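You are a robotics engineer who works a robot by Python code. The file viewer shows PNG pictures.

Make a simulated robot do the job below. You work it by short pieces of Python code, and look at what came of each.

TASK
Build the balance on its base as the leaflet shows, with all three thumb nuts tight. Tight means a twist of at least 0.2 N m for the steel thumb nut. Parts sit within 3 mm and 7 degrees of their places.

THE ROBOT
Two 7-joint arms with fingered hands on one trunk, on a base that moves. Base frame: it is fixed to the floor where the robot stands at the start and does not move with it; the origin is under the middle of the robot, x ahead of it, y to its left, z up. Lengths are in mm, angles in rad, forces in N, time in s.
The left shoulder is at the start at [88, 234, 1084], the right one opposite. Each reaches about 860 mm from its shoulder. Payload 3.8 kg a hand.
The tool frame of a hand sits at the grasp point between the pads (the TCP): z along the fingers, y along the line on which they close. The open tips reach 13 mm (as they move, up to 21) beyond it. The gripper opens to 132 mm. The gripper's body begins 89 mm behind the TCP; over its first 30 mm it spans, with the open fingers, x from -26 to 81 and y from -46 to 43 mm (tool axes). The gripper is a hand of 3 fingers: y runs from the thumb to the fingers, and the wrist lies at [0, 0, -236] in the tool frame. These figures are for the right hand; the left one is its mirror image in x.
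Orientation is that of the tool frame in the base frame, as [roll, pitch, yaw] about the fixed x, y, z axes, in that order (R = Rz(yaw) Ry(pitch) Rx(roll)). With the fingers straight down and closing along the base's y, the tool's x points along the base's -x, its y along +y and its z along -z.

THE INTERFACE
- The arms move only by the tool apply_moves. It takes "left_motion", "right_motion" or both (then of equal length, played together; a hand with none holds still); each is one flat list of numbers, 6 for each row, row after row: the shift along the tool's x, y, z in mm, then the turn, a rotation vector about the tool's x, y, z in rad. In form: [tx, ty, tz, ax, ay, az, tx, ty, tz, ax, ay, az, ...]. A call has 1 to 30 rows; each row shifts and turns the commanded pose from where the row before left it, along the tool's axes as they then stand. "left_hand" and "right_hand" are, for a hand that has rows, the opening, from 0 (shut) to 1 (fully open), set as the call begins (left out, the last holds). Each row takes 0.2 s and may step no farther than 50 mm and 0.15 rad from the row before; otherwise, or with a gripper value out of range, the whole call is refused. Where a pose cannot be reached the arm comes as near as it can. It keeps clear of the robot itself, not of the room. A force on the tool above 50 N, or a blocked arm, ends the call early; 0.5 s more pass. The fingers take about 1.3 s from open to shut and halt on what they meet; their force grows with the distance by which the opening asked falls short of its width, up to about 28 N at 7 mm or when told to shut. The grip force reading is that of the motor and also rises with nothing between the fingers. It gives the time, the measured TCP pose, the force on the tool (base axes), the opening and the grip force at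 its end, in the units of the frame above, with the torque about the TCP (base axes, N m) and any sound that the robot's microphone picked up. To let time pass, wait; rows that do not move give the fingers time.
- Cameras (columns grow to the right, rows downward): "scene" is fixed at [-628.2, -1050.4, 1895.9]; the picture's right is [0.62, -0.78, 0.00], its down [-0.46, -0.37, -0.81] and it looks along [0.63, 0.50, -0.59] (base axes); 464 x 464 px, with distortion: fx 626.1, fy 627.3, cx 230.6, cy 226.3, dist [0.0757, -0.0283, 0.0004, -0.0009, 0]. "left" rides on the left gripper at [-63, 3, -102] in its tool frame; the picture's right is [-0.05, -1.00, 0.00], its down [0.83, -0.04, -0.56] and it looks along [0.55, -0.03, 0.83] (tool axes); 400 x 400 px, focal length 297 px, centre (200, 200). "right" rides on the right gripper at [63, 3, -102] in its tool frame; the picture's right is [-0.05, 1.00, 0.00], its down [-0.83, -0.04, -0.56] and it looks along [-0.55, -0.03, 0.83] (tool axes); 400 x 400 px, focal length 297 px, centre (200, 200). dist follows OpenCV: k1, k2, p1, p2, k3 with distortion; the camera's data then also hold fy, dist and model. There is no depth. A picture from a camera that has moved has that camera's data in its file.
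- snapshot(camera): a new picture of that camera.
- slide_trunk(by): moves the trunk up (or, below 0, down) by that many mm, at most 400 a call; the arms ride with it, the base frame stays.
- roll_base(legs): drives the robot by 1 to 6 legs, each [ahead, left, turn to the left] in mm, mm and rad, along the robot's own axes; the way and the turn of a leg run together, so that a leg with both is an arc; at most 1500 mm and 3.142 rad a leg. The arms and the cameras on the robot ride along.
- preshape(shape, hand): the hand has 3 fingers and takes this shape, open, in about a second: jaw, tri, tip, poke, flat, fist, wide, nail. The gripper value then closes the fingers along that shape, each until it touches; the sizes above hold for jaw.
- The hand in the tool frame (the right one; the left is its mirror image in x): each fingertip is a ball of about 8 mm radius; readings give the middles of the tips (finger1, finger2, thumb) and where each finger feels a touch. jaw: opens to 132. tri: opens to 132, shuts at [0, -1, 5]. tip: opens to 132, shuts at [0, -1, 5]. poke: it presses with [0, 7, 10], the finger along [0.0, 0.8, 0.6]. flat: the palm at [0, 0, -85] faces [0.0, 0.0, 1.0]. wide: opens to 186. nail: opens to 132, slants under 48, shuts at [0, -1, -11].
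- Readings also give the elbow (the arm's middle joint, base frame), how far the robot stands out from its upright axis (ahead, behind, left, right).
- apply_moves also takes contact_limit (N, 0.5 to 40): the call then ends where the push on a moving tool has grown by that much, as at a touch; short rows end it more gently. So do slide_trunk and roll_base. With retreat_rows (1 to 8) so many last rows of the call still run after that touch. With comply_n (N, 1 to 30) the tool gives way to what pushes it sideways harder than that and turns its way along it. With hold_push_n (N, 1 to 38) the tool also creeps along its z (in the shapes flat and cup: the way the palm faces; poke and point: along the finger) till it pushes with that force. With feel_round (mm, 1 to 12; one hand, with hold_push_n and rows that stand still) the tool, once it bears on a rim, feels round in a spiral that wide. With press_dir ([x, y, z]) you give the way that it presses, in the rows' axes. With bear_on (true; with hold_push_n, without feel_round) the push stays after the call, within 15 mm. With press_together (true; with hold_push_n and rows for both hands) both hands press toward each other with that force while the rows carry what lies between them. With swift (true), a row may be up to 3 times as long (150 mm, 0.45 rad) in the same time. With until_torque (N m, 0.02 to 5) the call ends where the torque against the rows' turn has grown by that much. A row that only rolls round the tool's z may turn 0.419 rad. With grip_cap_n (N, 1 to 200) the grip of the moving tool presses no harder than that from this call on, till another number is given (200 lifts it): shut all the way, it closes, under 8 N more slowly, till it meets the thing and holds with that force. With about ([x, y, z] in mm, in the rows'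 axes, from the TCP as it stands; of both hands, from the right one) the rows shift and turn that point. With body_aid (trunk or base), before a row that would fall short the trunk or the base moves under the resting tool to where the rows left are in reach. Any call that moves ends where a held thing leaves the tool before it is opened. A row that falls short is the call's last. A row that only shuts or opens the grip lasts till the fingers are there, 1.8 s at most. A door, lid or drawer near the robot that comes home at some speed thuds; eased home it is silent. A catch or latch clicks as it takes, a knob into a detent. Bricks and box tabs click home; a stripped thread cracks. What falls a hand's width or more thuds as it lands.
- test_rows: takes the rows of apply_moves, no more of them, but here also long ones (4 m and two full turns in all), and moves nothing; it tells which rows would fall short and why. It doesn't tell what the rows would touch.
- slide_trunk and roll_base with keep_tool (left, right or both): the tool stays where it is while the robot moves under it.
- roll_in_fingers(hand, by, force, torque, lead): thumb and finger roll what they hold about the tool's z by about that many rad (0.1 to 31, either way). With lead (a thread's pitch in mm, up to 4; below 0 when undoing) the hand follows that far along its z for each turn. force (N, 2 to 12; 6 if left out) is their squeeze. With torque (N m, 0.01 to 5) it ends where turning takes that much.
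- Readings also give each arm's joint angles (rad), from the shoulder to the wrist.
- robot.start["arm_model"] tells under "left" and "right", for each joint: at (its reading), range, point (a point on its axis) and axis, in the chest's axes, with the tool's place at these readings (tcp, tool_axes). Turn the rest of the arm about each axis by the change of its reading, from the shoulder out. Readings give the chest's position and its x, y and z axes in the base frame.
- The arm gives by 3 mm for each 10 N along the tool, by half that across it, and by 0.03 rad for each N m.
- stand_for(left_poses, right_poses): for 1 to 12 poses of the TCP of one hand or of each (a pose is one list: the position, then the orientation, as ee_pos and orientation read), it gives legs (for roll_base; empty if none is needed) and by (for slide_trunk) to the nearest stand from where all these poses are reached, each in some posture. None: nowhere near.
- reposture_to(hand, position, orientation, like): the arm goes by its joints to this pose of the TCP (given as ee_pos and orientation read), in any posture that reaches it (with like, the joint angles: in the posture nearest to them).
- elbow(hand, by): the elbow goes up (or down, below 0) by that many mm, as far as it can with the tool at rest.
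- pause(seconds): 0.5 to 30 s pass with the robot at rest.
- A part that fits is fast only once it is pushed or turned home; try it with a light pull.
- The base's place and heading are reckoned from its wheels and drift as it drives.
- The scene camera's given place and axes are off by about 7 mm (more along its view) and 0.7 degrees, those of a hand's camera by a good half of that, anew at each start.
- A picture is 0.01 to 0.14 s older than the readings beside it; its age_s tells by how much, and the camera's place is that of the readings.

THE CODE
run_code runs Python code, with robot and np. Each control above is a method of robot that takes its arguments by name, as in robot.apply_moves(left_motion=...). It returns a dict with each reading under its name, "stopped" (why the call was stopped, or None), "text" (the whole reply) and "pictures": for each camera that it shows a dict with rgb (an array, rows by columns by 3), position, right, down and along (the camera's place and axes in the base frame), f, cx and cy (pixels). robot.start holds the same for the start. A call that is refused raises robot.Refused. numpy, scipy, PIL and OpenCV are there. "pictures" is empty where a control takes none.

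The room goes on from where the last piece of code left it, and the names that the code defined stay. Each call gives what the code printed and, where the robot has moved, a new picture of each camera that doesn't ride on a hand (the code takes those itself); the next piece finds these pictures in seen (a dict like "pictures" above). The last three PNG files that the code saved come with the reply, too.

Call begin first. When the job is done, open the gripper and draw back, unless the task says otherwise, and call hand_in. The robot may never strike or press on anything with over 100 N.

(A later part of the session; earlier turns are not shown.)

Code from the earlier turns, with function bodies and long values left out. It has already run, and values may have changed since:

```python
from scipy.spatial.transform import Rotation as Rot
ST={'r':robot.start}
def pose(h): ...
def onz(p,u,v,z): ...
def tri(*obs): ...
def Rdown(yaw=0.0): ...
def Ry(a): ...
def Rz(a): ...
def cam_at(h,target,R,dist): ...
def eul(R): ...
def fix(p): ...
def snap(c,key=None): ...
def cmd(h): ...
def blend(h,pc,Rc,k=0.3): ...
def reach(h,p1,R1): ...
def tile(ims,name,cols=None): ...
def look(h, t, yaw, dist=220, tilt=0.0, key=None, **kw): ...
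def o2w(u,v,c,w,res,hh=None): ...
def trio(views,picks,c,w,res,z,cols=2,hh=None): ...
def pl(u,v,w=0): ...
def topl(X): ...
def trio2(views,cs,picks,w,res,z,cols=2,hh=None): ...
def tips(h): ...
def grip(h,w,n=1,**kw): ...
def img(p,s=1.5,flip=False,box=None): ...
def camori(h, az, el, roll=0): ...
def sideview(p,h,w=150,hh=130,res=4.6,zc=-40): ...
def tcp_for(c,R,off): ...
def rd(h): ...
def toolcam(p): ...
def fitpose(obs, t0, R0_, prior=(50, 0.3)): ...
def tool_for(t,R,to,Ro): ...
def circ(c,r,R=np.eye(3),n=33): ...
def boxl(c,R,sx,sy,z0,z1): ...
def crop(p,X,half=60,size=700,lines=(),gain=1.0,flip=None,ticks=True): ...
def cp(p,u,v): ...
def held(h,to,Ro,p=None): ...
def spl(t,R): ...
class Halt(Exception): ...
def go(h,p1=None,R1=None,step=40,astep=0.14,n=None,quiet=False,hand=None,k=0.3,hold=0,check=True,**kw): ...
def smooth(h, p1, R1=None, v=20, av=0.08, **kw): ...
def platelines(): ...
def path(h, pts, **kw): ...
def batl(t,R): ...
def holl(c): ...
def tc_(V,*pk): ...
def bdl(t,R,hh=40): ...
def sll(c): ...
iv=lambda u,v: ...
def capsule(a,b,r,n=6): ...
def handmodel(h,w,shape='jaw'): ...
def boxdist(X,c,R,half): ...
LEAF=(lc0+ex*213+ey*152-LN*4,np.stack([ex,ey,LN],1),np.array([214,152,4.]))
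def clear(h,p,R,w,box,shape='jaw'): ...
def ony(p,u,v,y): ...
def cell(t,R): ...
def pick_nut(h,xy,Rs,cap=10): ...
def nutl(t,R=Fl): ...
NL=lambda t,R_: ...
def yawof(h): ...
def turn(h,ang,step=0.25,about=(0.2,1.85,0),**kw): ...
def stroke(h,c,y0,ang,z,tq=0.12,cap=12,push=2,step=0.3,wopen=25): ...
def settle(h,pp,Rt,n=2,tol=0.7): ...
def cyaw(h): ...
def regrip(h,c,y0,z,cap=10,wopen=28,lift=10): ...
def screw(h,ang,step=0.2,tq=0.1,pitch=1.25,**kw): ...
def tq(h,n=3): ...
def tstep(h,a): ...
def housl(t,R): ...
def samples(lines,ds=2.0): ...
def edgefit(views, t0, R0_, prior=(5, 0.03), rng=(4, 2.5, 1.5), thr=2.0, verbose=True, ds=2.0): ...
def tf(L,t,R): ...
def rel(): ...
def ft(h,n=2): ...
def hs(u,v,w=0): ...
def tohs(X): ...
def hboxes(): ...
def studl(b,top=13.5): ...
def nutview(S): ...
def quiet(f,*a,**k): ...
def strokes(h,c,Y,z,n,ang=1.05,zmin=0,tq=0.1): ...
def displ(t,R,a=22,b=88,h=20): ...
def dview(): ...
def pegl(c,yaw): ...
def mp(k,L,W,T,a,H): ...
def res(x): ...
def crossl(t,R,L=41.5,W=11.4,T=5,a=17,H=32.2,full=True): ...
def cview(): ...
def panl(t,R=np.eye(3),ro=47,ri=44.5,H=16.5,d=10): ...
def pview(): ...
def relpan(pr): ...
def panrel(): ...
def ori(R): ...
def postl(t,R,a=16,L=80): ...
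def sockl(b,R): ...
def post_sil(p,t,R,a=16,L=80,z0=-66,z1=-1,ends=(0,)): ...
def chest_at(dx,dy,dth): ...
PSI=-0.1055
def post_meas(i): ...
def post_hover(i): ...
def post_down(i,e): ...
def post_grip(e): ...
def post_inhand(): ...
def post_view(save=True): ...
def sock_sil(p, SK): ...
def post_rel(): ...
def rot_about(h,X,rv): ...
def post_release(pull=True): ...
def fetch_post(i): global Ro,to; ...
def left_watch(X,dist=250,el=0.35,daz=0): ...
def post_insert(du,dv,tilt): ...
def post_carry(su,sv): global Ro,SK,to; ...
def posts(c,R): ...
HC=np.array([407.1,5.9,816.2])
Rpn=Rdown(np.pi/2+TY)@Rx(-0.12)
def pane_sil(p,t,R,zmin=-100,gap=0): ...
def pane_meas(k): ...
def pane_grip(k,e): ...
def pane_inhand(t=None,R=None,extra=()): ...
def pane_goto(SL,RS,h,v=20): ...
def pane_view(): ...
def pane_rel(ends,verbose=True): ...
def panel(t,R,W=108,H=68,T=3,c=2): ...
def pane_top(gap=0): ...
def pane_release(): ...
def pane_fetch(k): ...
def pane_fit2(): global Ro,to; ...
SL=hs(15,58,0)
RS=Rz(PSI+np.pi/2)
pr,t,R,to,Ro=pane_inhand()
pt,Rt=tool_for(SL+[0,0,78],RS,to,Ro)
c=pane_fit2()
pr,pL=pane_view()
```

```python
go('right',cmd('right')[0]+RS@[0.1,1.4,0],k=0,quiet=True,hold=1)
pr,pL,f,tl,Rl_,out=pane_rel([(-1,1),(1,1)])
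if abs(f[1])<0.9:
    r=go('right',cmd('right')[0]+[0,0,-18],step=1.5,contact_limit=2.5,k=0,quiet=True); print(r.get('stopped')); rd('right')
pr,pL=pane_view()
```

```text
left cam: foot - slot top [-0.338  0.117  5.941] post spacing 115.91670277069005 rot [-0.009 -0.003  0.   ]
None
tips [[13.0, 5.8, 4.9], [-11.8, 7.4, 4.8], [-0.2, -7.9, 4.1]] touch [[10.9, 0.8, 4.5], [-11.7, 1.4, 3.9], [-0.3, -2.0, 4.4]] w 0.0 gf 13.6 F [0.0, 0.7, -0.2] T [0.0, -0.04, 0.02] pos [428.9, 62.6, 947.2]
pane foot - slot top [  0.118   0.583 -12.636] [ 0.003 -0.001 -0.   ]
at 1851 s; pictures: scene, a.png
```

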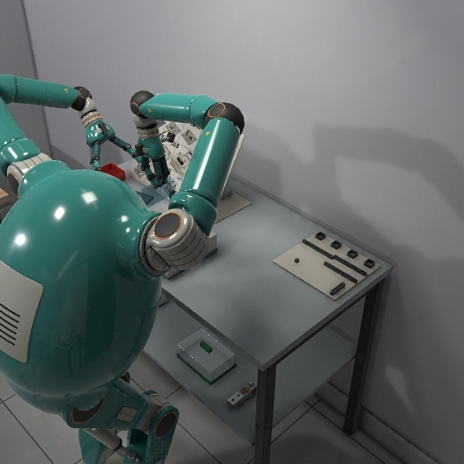

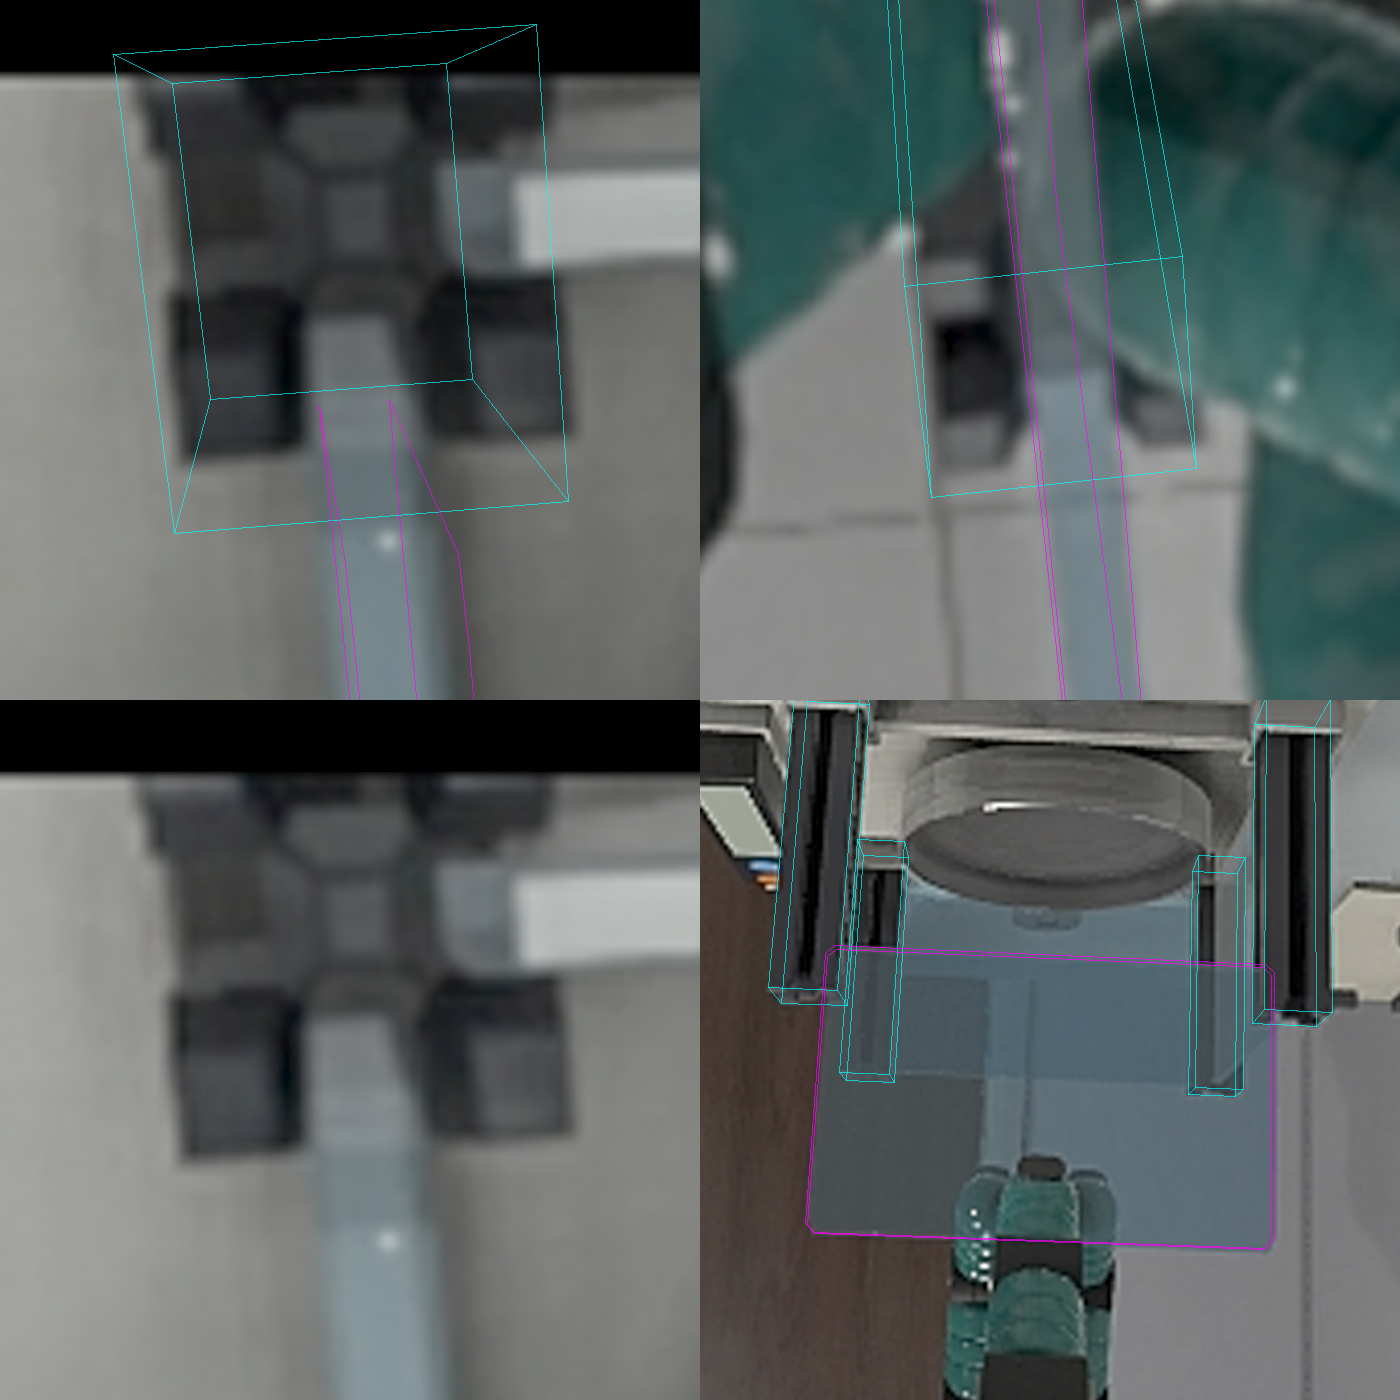

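```python
r=go('right',cmd('right')[0]+[0,0,-60],step=2.5,contact_limit=3,k=0,quiet=True); print(r.get('stopped')); rd('right')
pr,pL=pane_view()
```

```text
right pos [426.6, 62.7, 890.0] ori [3.042, -0.009, -0.114] F [0.1, 1.1, 1.3] T [-0.02, 0.04, -0.01] w 0.0 gf 13.9
STOPPED: stopped in row 24 (right hand): the force on the tool changed by as much as was asked; the commanded pose now lies on the row's line, as far along as the tool got
stopped in row 24 (right hand): the force on the tool changed by as much as was asked; the commanded pose now lies on the row's line, as far along as the tool got
tips [[11.9, 6.6, 5.3], [-11.8, 7.4, 4.8], [-0.2, -7.9, 4.1]] touch [[10.8, 1.2, 5.1], [-12.0, 0.9, 3.4], [0.1, -2.2, 3.7]] w 0.0 gf 13.9 F [0.1, 1.1, 1.3] T [-0.02, 0.04, -0.01] pos [426.6, 62.7, 890.0]
  > stopped in row 24 (right hand): the force on the tool changed by as much as was asked; the commanded pose now lies on the row's line, as far along as the tool got
pane foot - slot top [  0.616   2.252 -70.028] [ 0.003 -0.002 -0.001]
at 1856 s; pictures: scene, a.png
```

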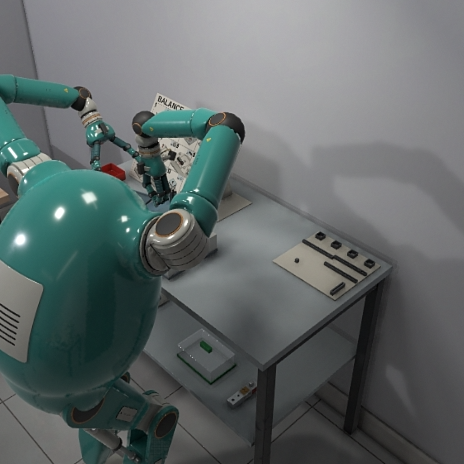

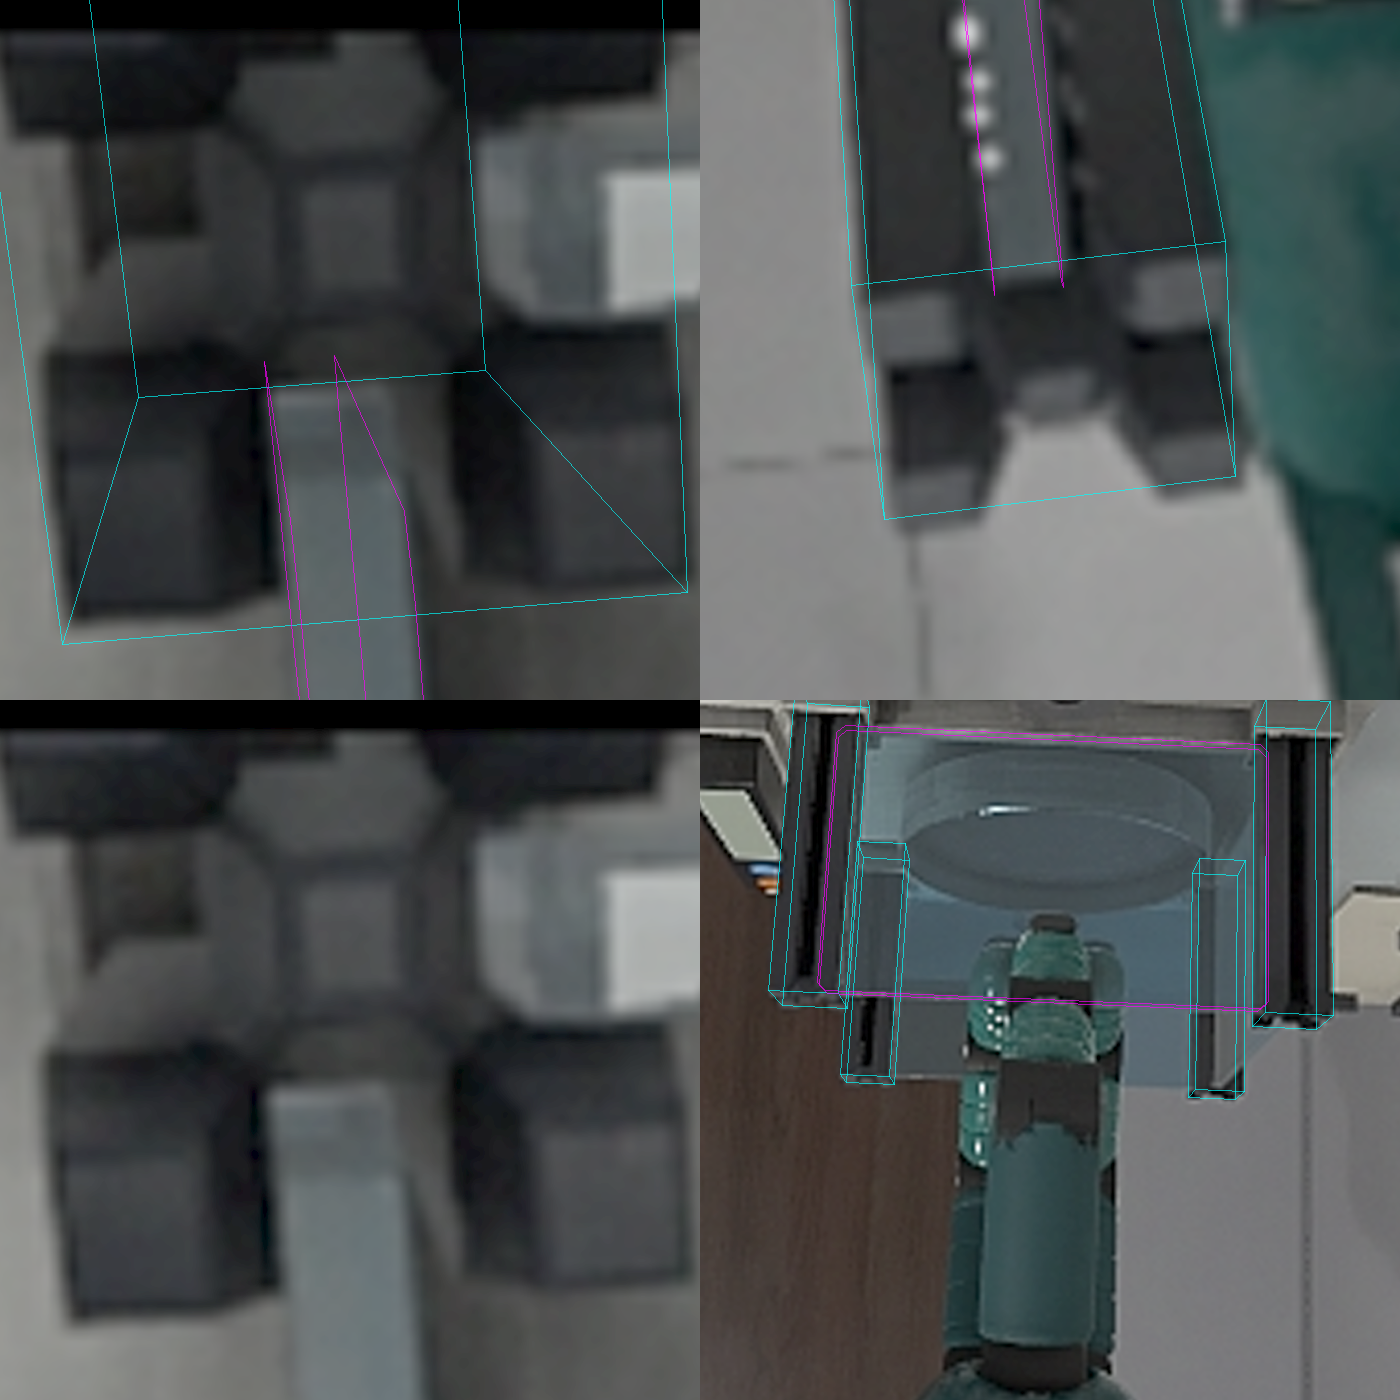

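```python
pane_release()
```

```text
tips [[11.8, 16.1, 3.9], [-11.9, 15.7, 5.4], [0.2, -17.6, 4.1]] touch None w 15.4 gf 0.1 F [-0.2, 0.7, 0.6] T [0.0, -0.01, 0.03] pos [426.6, 62.7, 889.7]
right pos [425.6, 63.4, 954.5] ori [3.038, -0.016, -0.114] F [-0.3, -0.8, -0.7] T [0.04, 0.0, 0.02] w 15.5 gf 0.1
at 1861 s; pictures: scene, b.png
```

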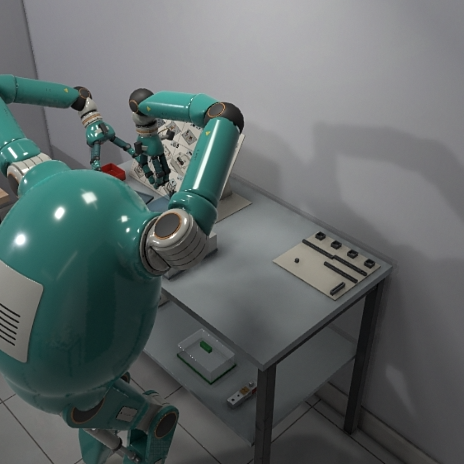

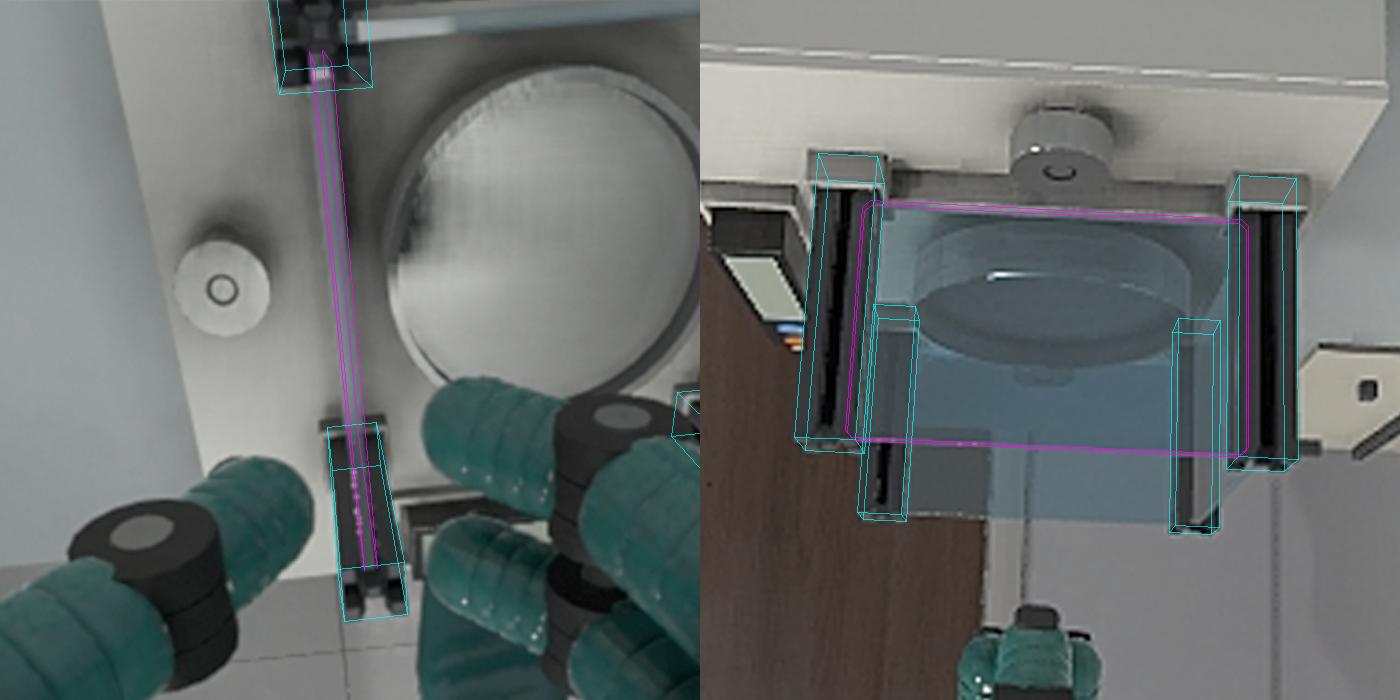

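```python
smooth('right',[420,-220,990],Rdown(0.4),v=25,av=0.12)
LID=np.array([491,287,756.])
for yaw,dist,tilt in [(0.19,260,0.2),(0.19+np.pi/2,260,0.0),(0.19+np.pi/2,260,0.3)]:
    R=Rdown(yaw)@Ry(-tilt); pp=cam_at('left',LID,R,dist); print(yaw,pp,clear('left',pp,R,132,LEAF),reach('left',pp,R))
print(pose('left'))
```

```text
right pos [422.0, -219.5, 991.0] ori [-3.139, 0.002, -2.741] F [-0.1, 0.1, 0.8] T [-0.01, 0.02, 0.01] w 15.5 gf 0.1
0.19 [546.034 301.89  884.091] (84.2, array([ -0., -74.,   4.])) (True, 'every row is in reach')
1.7607963267948965 [471.518 365.911 870.242] (107.8, array([ -0., -74.,   4.])) (True, 'every row is in reach')
1.7607963267948965 [478.579 329.197 889.127] (107.6, array([ -0., -74.,   4.])) (True, 'every row is in reach')
(array([439.4, 230.6, 932.5]), array([[-0.075, -0.994, -0.074],
       [-0.703,  0.106, -0.704],
       [ 0.708, -0.   , -0.707]]))
at 1867 s; pictures: scene
```

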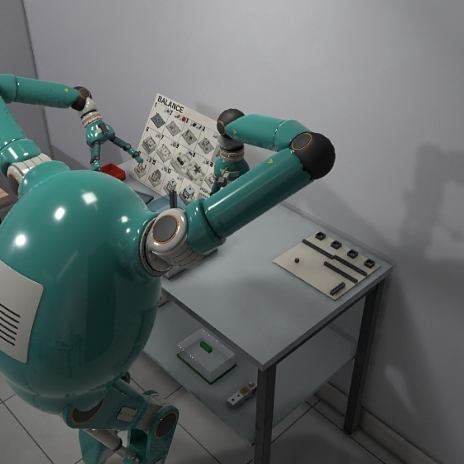

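```python
R=Rdown(0.19+np.pi/2)@Ry(-0.3); smooth('left',cam_at('left',LID,R,240),R,v=20); pa=snap('left')
R=Rdown(0.19+np.pi/2)@Ry(0.35); pp=cam_at('left',LID,R,230); print(pp, clear('left',pp,R,132,LEAF))
tile([crop(pa,[200,200],200,size=1000,gain=1.3)],'a.png')
```

```text
left pos [480.9, 323.1, 869.9] ori [-3.138, 0.289, -1.382] F [-0.2, 0.9, 0.2] T [0.0, 0.04, -0.05] w 131.2 gf 0.2
[470.436 375.957 817.749] (83.4, array([ -0., -74.,   4.]))
at 1872 s; pictures: scene, a.png
```

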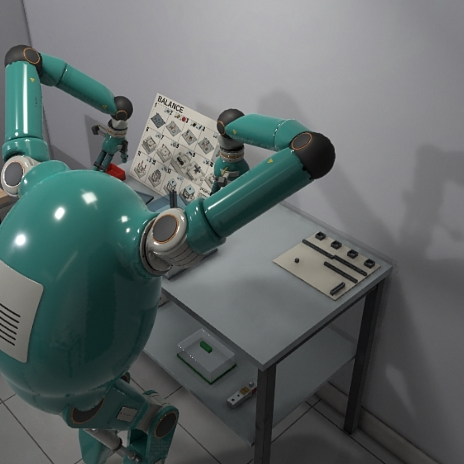

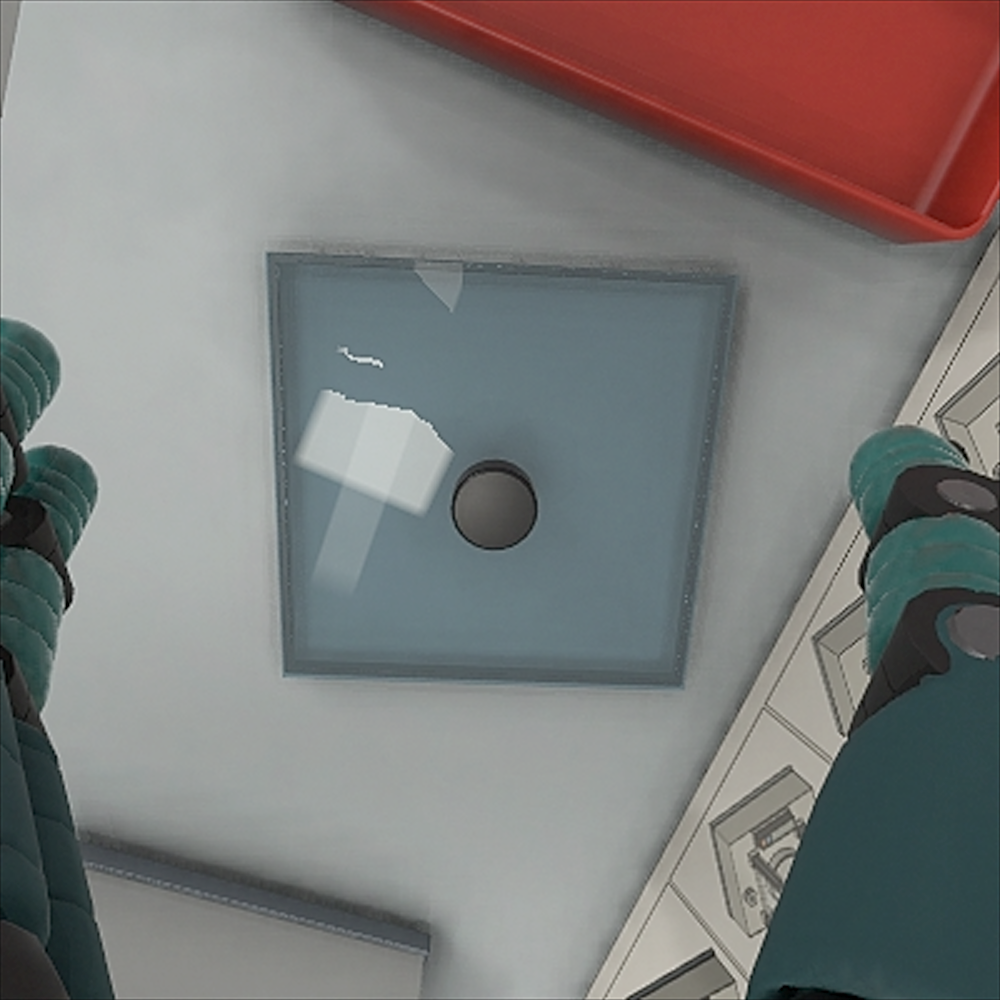

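```python
R=Rdown(0.19+np.pi/2)@Ry(0.40); pp=cam_at('left',LID+[0,0,10],R,250); print(pp, clear('left',pp,R,132,LEAF))
smooth('left',pp,R,v=15); pb=snap('left')
tile([crop(pa,[200,190],110,gain=1.3),crop(pb,[200,190],110,gain=1.3)],'a.png')
tile([crop(pb,[115,160],35,gain=1.5),crop(pb,[290,165],35,gain=1.5),crop(pb,[200,200],35,gain=1.5),crop(pb,[135,245],35,gain=1.5)],'b.png',2)
```

```text
[466.176 395.163 834.114] (97.3, array([ -0., -74.,   4.]))
left pos [465.9, 394.4, 833.0] ori [3.141, -0.4, -1.384] F [0.5, -0.5, -0.8] T [0.0, 0.01, -0.01] w 131.2 gf 0.1
at 1875 s; pictures: scene, a.png, b.png
```

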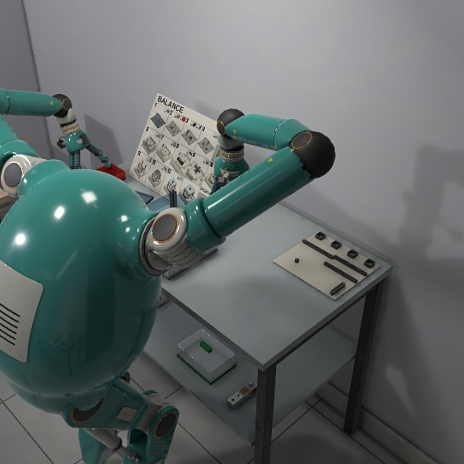

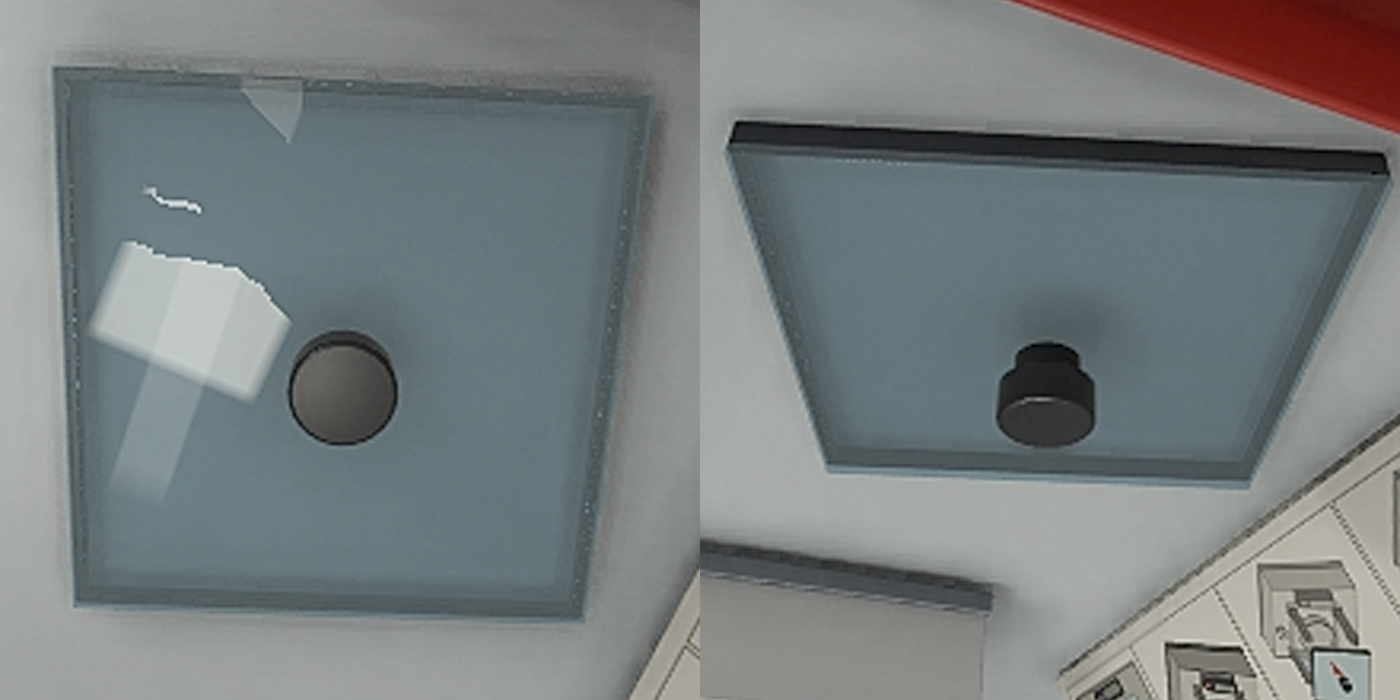

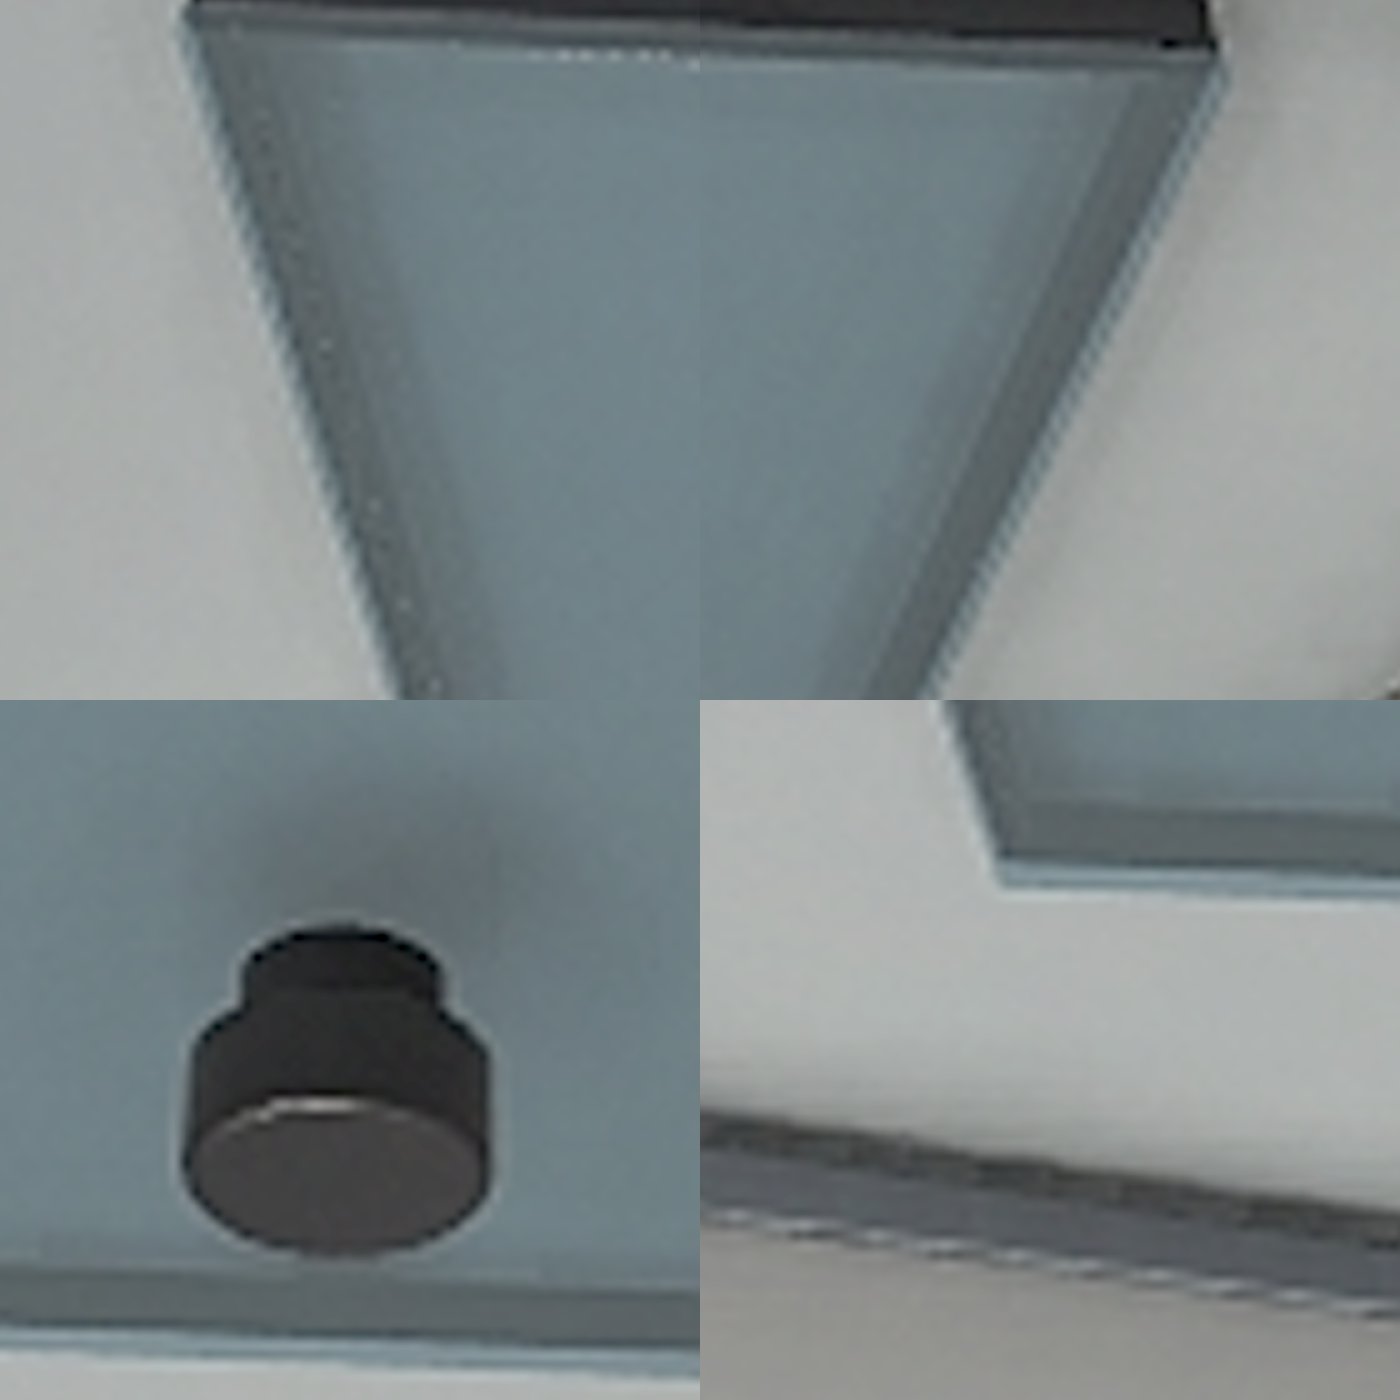

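```python
s=700/220; f=lambda u,v:(90+u/s,80+v/s)
A=[(52,66),(655,97),(585,621),(74,607)]; B=[(27,151),(689,180),(550,489),(126,473)]
C=np.array([tri((pa,*f(*a)),(pb,*f(*b))) for a,b in zip(A,B)]); print(C)
print([np.linalg.norm(C[i]-C[(i+1)%4]) for i in range(4)],C.mean(0))
print(onz(pb,*f(36,121),750),onz(pb,*f(685,155),750))
kt=tri((pa,*f(343,394)),(pb,*f(346,421))); print(kt)
print(np.linalg.norm(onz(pa,*f(289,394),kt[2])-onz(pa,*f(398,394),kt[2])))
```

```text
Traceback (most recent call last):
  File "code243", line 3, in <module>
    C=np.array([tri((pa,*f(*a)),(pb,*f(*b))) for a,b in zip(A,B)]); print(C)
ValueError: setting an array element with a sequence. The requested array has an inhomogeneous shape after 2 dimensions. The detected shape was (4, 2) + inhomogeneous part.
at 1875 s; pictures: none, as the robot has not moved
```

```python
C=np.array([tri((pa,*f(*a)),(pb,*f(*b)))[0] for a,b in zip(A,B)]); print(C)
print([np.linalg.norm(C[i]-C[(i+1)%4]) for i in range(4)],C.mean(0))
print(onz(pb,*f(36,121),750),onz(pb,*f(685,155),750))
kt=tri((pa,*f(343,394)),(pb,*f(346,421))); print(kt); kt=kt[0]
print(np.linalg.norm(onz(pa,*f(289,394),kt[2])-onz(pa,*f(398,394),kt[2])))
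```

```text
[[412.233 344.65  759.707]
 [548.183 370.895 758.95 ]
 [574.775 235.76  760.357]
 [438.243 208.046 759.894]]
[np.float64(138.46141873321397), np.float64(137.7339496349215), np.float64(139.31782662705174), np.float64(139.0584889637486)] [493.358 289.838 759.727]
[412.771 344.241 750.   ] [549.131 369.824 750.   ]
(array([493.349, 289.54 , 778.934]), [0.3, 0.3])
25.34315449291241
at 1875 s; pictures: none, as the robot has not moved
```

```python
LS=139.; LT=9.5; KT=29.; KR=12.5
def sq(S,z): 
    q=np.array([[1,1],[1,-1],[-1,-1],[-1,1],[1,1]])*S/2; return np.c_[q,[z]*5]
def sqe(S,z,gap=3):
    q=sq(S,z); out=[]
    for i in range(4):
        d=(q[i+1]-q[i])/S; out.append(np.array([q[i]+d*gap,q[i+1]-d*gap]))
    return out
def lidl(t,R): return tf([sq(LS,LT),sq(LS,0),circ([0,0,KT],KR),circ([0,0,KT-11],KR),circ([0,0,LT],8)],t,R)
def lid_sil(p,t,R):
    c=R.T@(np.array(p['position'])-t); top=sqe(LS,LT); bot=sqe(LS,0); L=[]
    for a,b in zip(top,bot):
        m=a.mean(0); n=np.r_[m[:2],0]/np.linalg.norm(m[:2])
        L.append(b if (c-m)@n>15 else a)
    return L
LIDt,LIDR=edgefit([(p,lid_sil(p,np.array([493.3,289.7,750]),Rz(0.195))+[circ([0,0,KT],KR)]) for p in (pa,pb)],np.array([493.3,289.7,750]),Rz(0.195),prior=(3,0.02),ds=1)
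tile([crop(pa,LIDt,100,lines=[lidl(LIDt,LIDR)],gain=1.3),crop(pb,LIDt,110,lines=[lidl(LIDt,LIDR)],gain=1.3),crop(pb,LIDt+[0,0,18],26,lines=[lidl(LIDt,LIDR)],gain=1.8),crop(pb,LIDt+LIDR@[-60,69,5],26,lines=[lidl(LIDt,LIDR)],gain=1.8)],'a.png',2)
```

```text
edgefit [493.115 289.877 750.003] [ 0.012  0.001 -0.004] n 1134 med 0.42
at 1875 s; pictures: a.png
```

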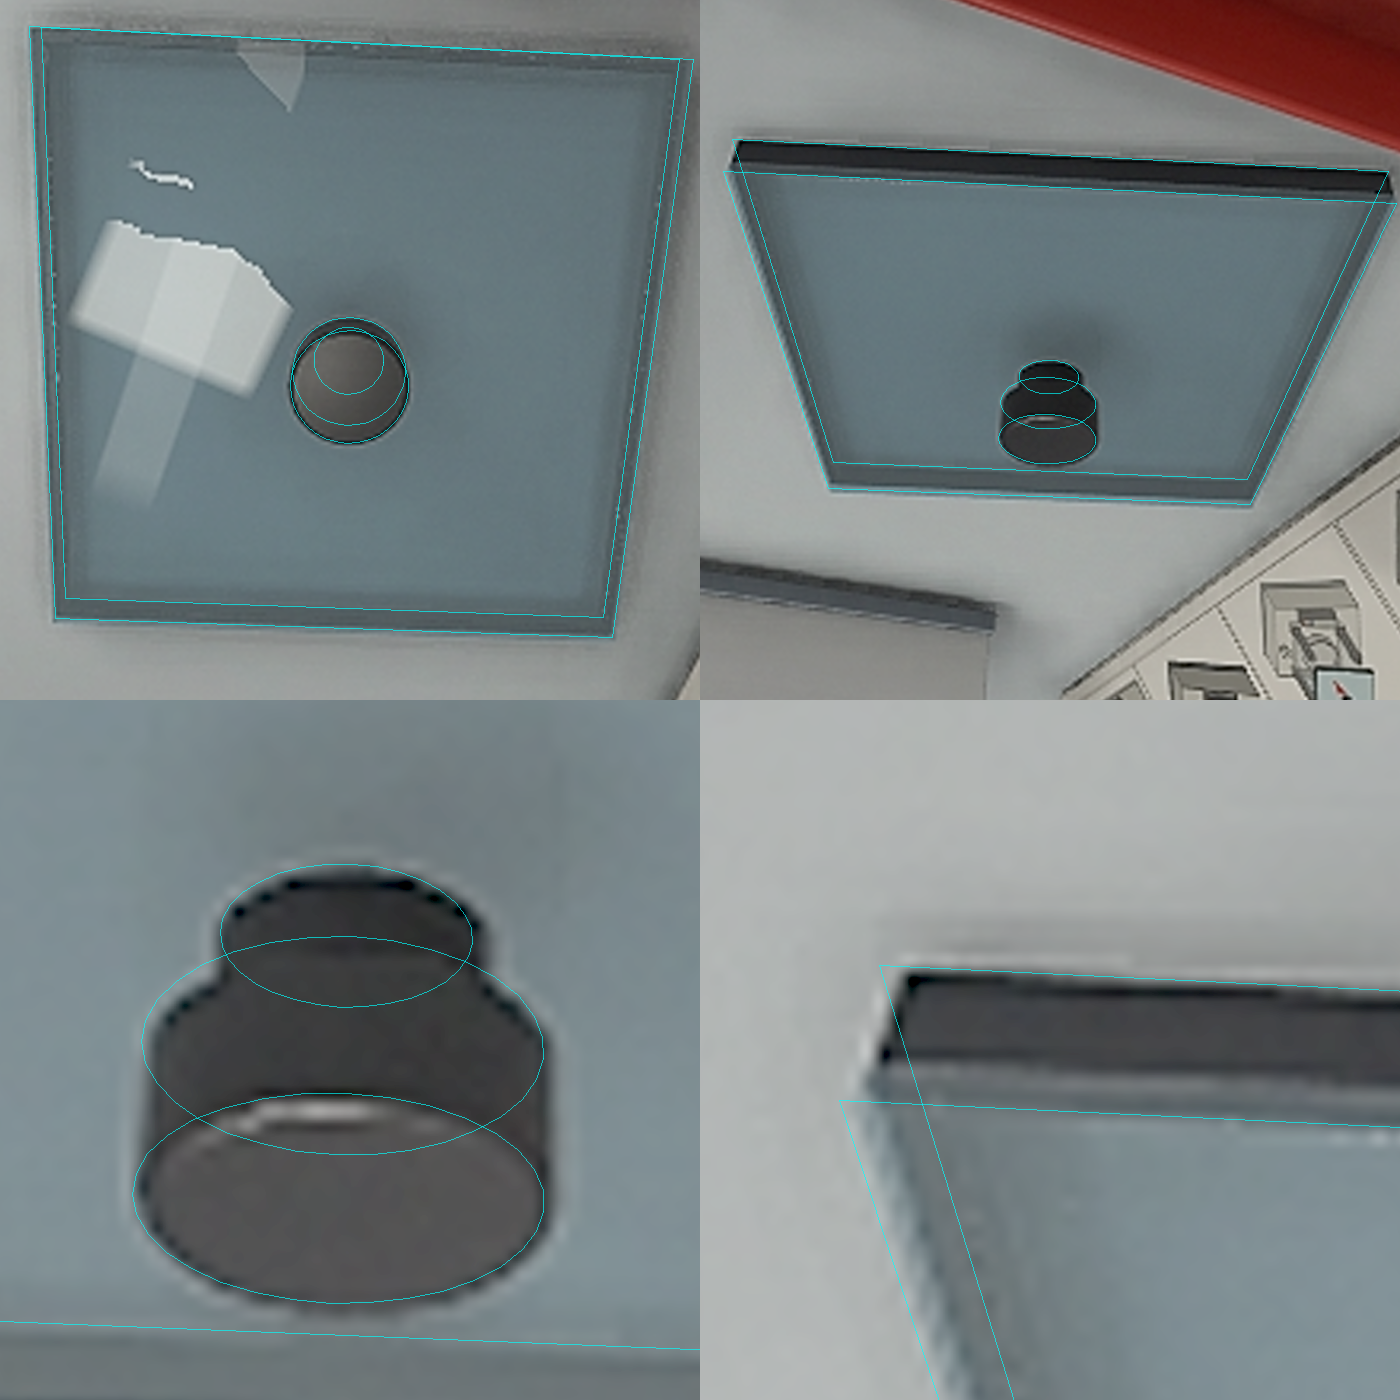

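```python
KR=13.; KT=29.5; LT=9.3
for LS in (137.,137.5,138.,138.5):
    print(LS,end=' '); t_,R_=edgefit([(p,lid_sil(p,LIDt,LIDR)+[circ([0,0,KT],KR)]) for p in (pa,pb)],LIDt,Rz(0.193),prior=(3,0.02),ds=1)
LS=138.
LIDt=np.array([493.2,289.8,750.]); LIDR=Rz(0.192)
RK=Rdown(0.192+np.pi/2); KO=np.array([-0.3,1.5,4.6]); GZ=23.0
pk=tcp_for(LIDt+[0,0,GZ],RK,KO); print(pk,clear('left',pk,RK,45,LEAF))
Rp=Rdown(PSI+np.pi/2); pp=tcp_for(hs(15,0,80-6+GZ),Rp,KO); print(pp,reach('left',pp,Rp),reach('left',pp+[0,0,50],Rp),clear('left',pp,Rp,45,LEAF))
print(ST.get('shape'))
smooth('left',pk+[0,25,70],RK,v=20)
grip('left',48,n=2); rd('left')
smooth('left',pk+[0,0,30],RK,v=12)
pL=snap('left')
t_,R_=edgefit([(pL,lid_sil(pL,LIDt,LIDR)+[circ([0,0,KT],KR)])],LIDt,LIDR,prior=(np.array([3,3,0.3]),np.array([0.003,0.003,0.02])),ds=1)
t0,R0h=pL['tcpf']; print('knob in tool',R0h.T@(t_+[0,0,GZ]-t0))
tile([crop(pL,[200,200],200,lines=[lidl(t_,R_)],gain=1.3),crop(pL,t_+[0,0,20],70,lines=[lidl(t_,R_)],gain=1.3)],'a.png')
```

```text
137.0 edgefit [492.991 290.66  751.334] [-0.009 -0.007  0.001] n 1107 med 0.22
137.5 edgefit [492.857 290.434 751.183] [-0.006 -0.006  0.001] n 1130 med 0.25
138.0 edgefit [492.761 290.218 751.037] [-0.004 -0.005  0.001] n 1138 med 0.23
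138.5 edgefit [492.866 289.98  750.777] [-0.002 -0.003 -0.   ] n 1112 med 0.26
[494.73  289.792 777.6  ] (68.4, array([ -0., -40., -12.]))
[423.477   3.864 917.8  ] (True, 'every row is in reach') (True, 'every row is in reach') (166.8, array([ -0., -56., -41.]))
None
left pos [494.3, 314.2, 846.3] ori [-3.141, -0.001, -1.382] F [0.3, -0.9, -0.1] T [0.03, 0.0, 0.01] w 131.2 gf 0.1
tips [[-11.7, 31.2, 4.8], [12.6, 31.4, 4.8], [-0.5, -32.9, 3.5]] touch None w 47.1 gf 0.1 F [0.4, -0.3, -0.3] T [0.0, 0.0, 0.01] pos [494.4, 314.2, 846.5]
left pos [494.8, 289.5, 807.1] ori [-3.141, -0.003, -1.382] F [-0.2, -0.7, -0.5] T [0.0, -0.01, -0.01] w 47.3 gf 0.1
edgefit [492.648 289.947 749.062] [ 0.006  0.003 -0.01 ] n 365 med 0.33
knob in tool [-1.198  1.208 34.935]
at 1881 s; pictures: scene, a.png
```

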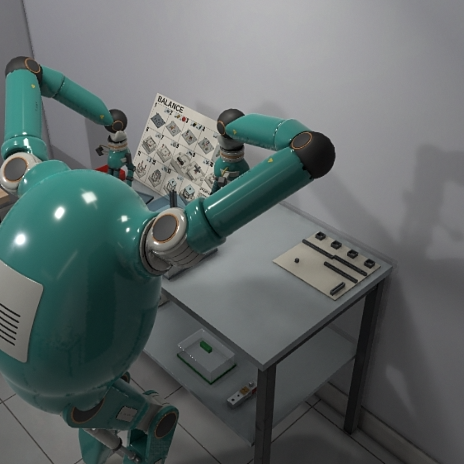

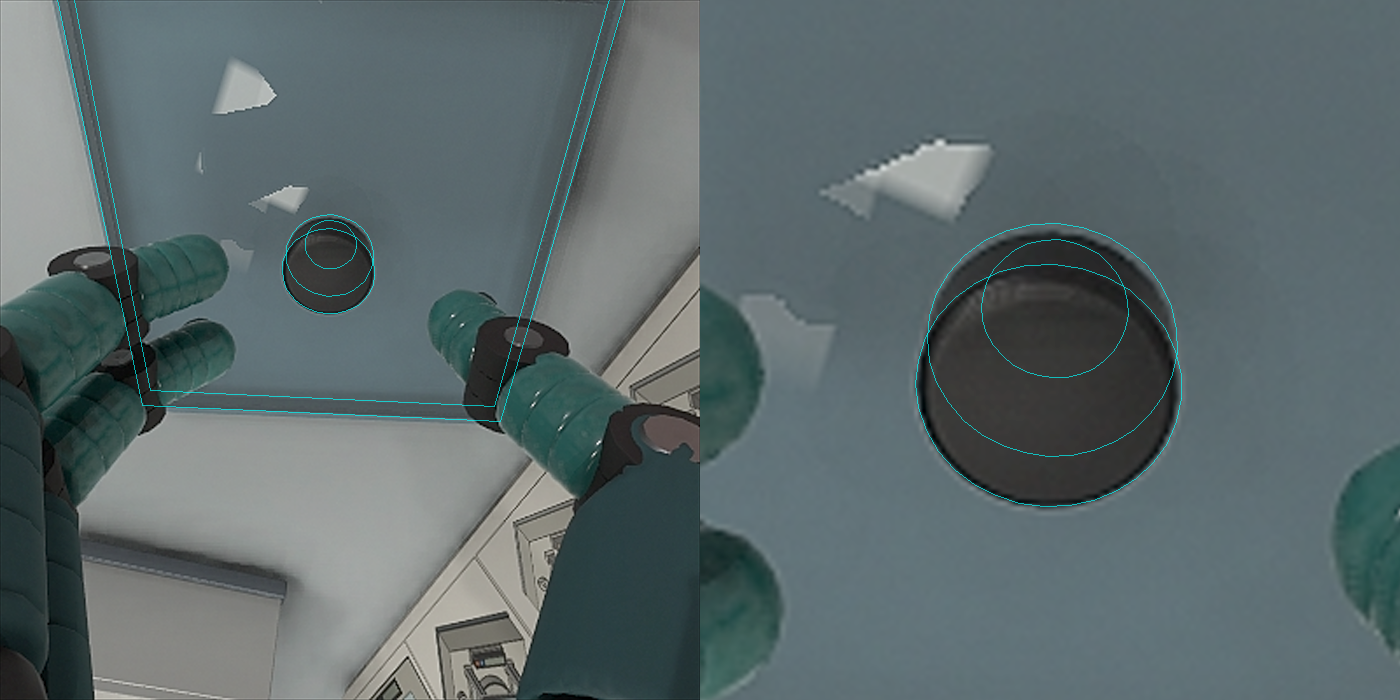

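```python
r=go('left',cmd('left')[0]+[0,0.3,-30],step=3,contact_limit=2.5,k=0,quiet=True); print(r.get('stopped')); rd('left')
assert not r.get('stopped')
p0=snap('left')
grip('left',0,n=6,grip_cap_n=6); rd('left')
grip('left',0,n=2,grip_cap_n=12); rd('left')
grip('left',0,n=2,grip_cap_n=18); rd('left')
r=go('left',cmd('left')[0]+[0,0,12],step=2,k=0,quiet=True,hold=2); rd('left')
pL=snap('left'); t0,R0h=pL['tcpf']
R_=R0h@RK.T@LIDR; t_=t0+R0h@KO-R_@[0,0,GZ]
t_,R_=edgefit([(pL,lid_sil(pL,t_,R_)+[circ([0,0,KT],KR)])],t_,R_,prior=(np.array([2,2,2]),0.03),ds=1)
to,Ro=R0h.T@(t_-t0),R0h.T@R_; print(to)
tile([crop(p0,[200,200],200,gain=1.3),crop(pL,[200,200],200,lines=[lidl(t_,R_)],gain=1.3)],'a.png')
```

```text
None
tips [[-11.7, 31.2, 4.8], [12.6, 31.4, 4.8], [-0.5, -32.9, 3.5]] touch None w 47.3 gf 0.2 F [-0.2, -0.9, 0.7] T [-0.04, 0.01, -0.01] pos [494.1, 289.6, 779.1]
tips [[-11.3, 16.8, 5.3], [11.9, 16.3, 4.4], [-1.0, -18.1, 5.2]] touch [[-8.3, 12.3, 5.7], [7.1, 10.8, 5.7], [-1.4, -11.0, 3.9]] w 17.8 gf 5.9 F [0.3, 0.6, -0.1] T [-0.04, -0.01, 0.04] pos [494.1, 289.7, 779.1]
tips [[-11.3, 16.8, 5.3], [12.0, 16.1, 4.9], [0.0, -17.1, 5.4]] touch [[-8.3, 11.9, 4.9], [6.9, 11.0, 5.2], [-0.8, -11.6, 3.7]] w 16.8 gf 12.2 F [-0.4, 0.2, 0.0] T [-0.02, 0.01, -0.01] pos [494.1, 289.7, 779.0]
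tips [[-11.7, 16.1, 4.8], [12.0, 16.1, 4.9], [0.0, -17.1, 5.4]] touch [[-8.3, 12.3, 4.5], [8.2, 11.2, 5.2], [-1.5, -10.8, 3.8]] w 16.9 gf 18.0 F [0.9, -0.1, -0.7] T [0.01, 0.02, -0.02] pos [494.0, 289.7, 779.0]
tips [[-12.0, 16.9, 4.6], [12.0, 16.1, 4.9], [0.0, -17.1, 5.4]] touch [[-8.3, 11.8, 4.5], [8.3, 12.0, 5.5], [-1.2, -10.4, 4.0]] w 17.2 gf 18.0 F [0.2, -0.5, -1.2] T [0.0, -0.02, 0.0] pos [495.0, 290.4, 791.1]
edgefit [493.257 290.136 761.689] [-0.02  -0.015  0.008] n 398 med 0.23
[-0.276  1.712 29.329]
at 1889 s; pictures: scene, a.png
```

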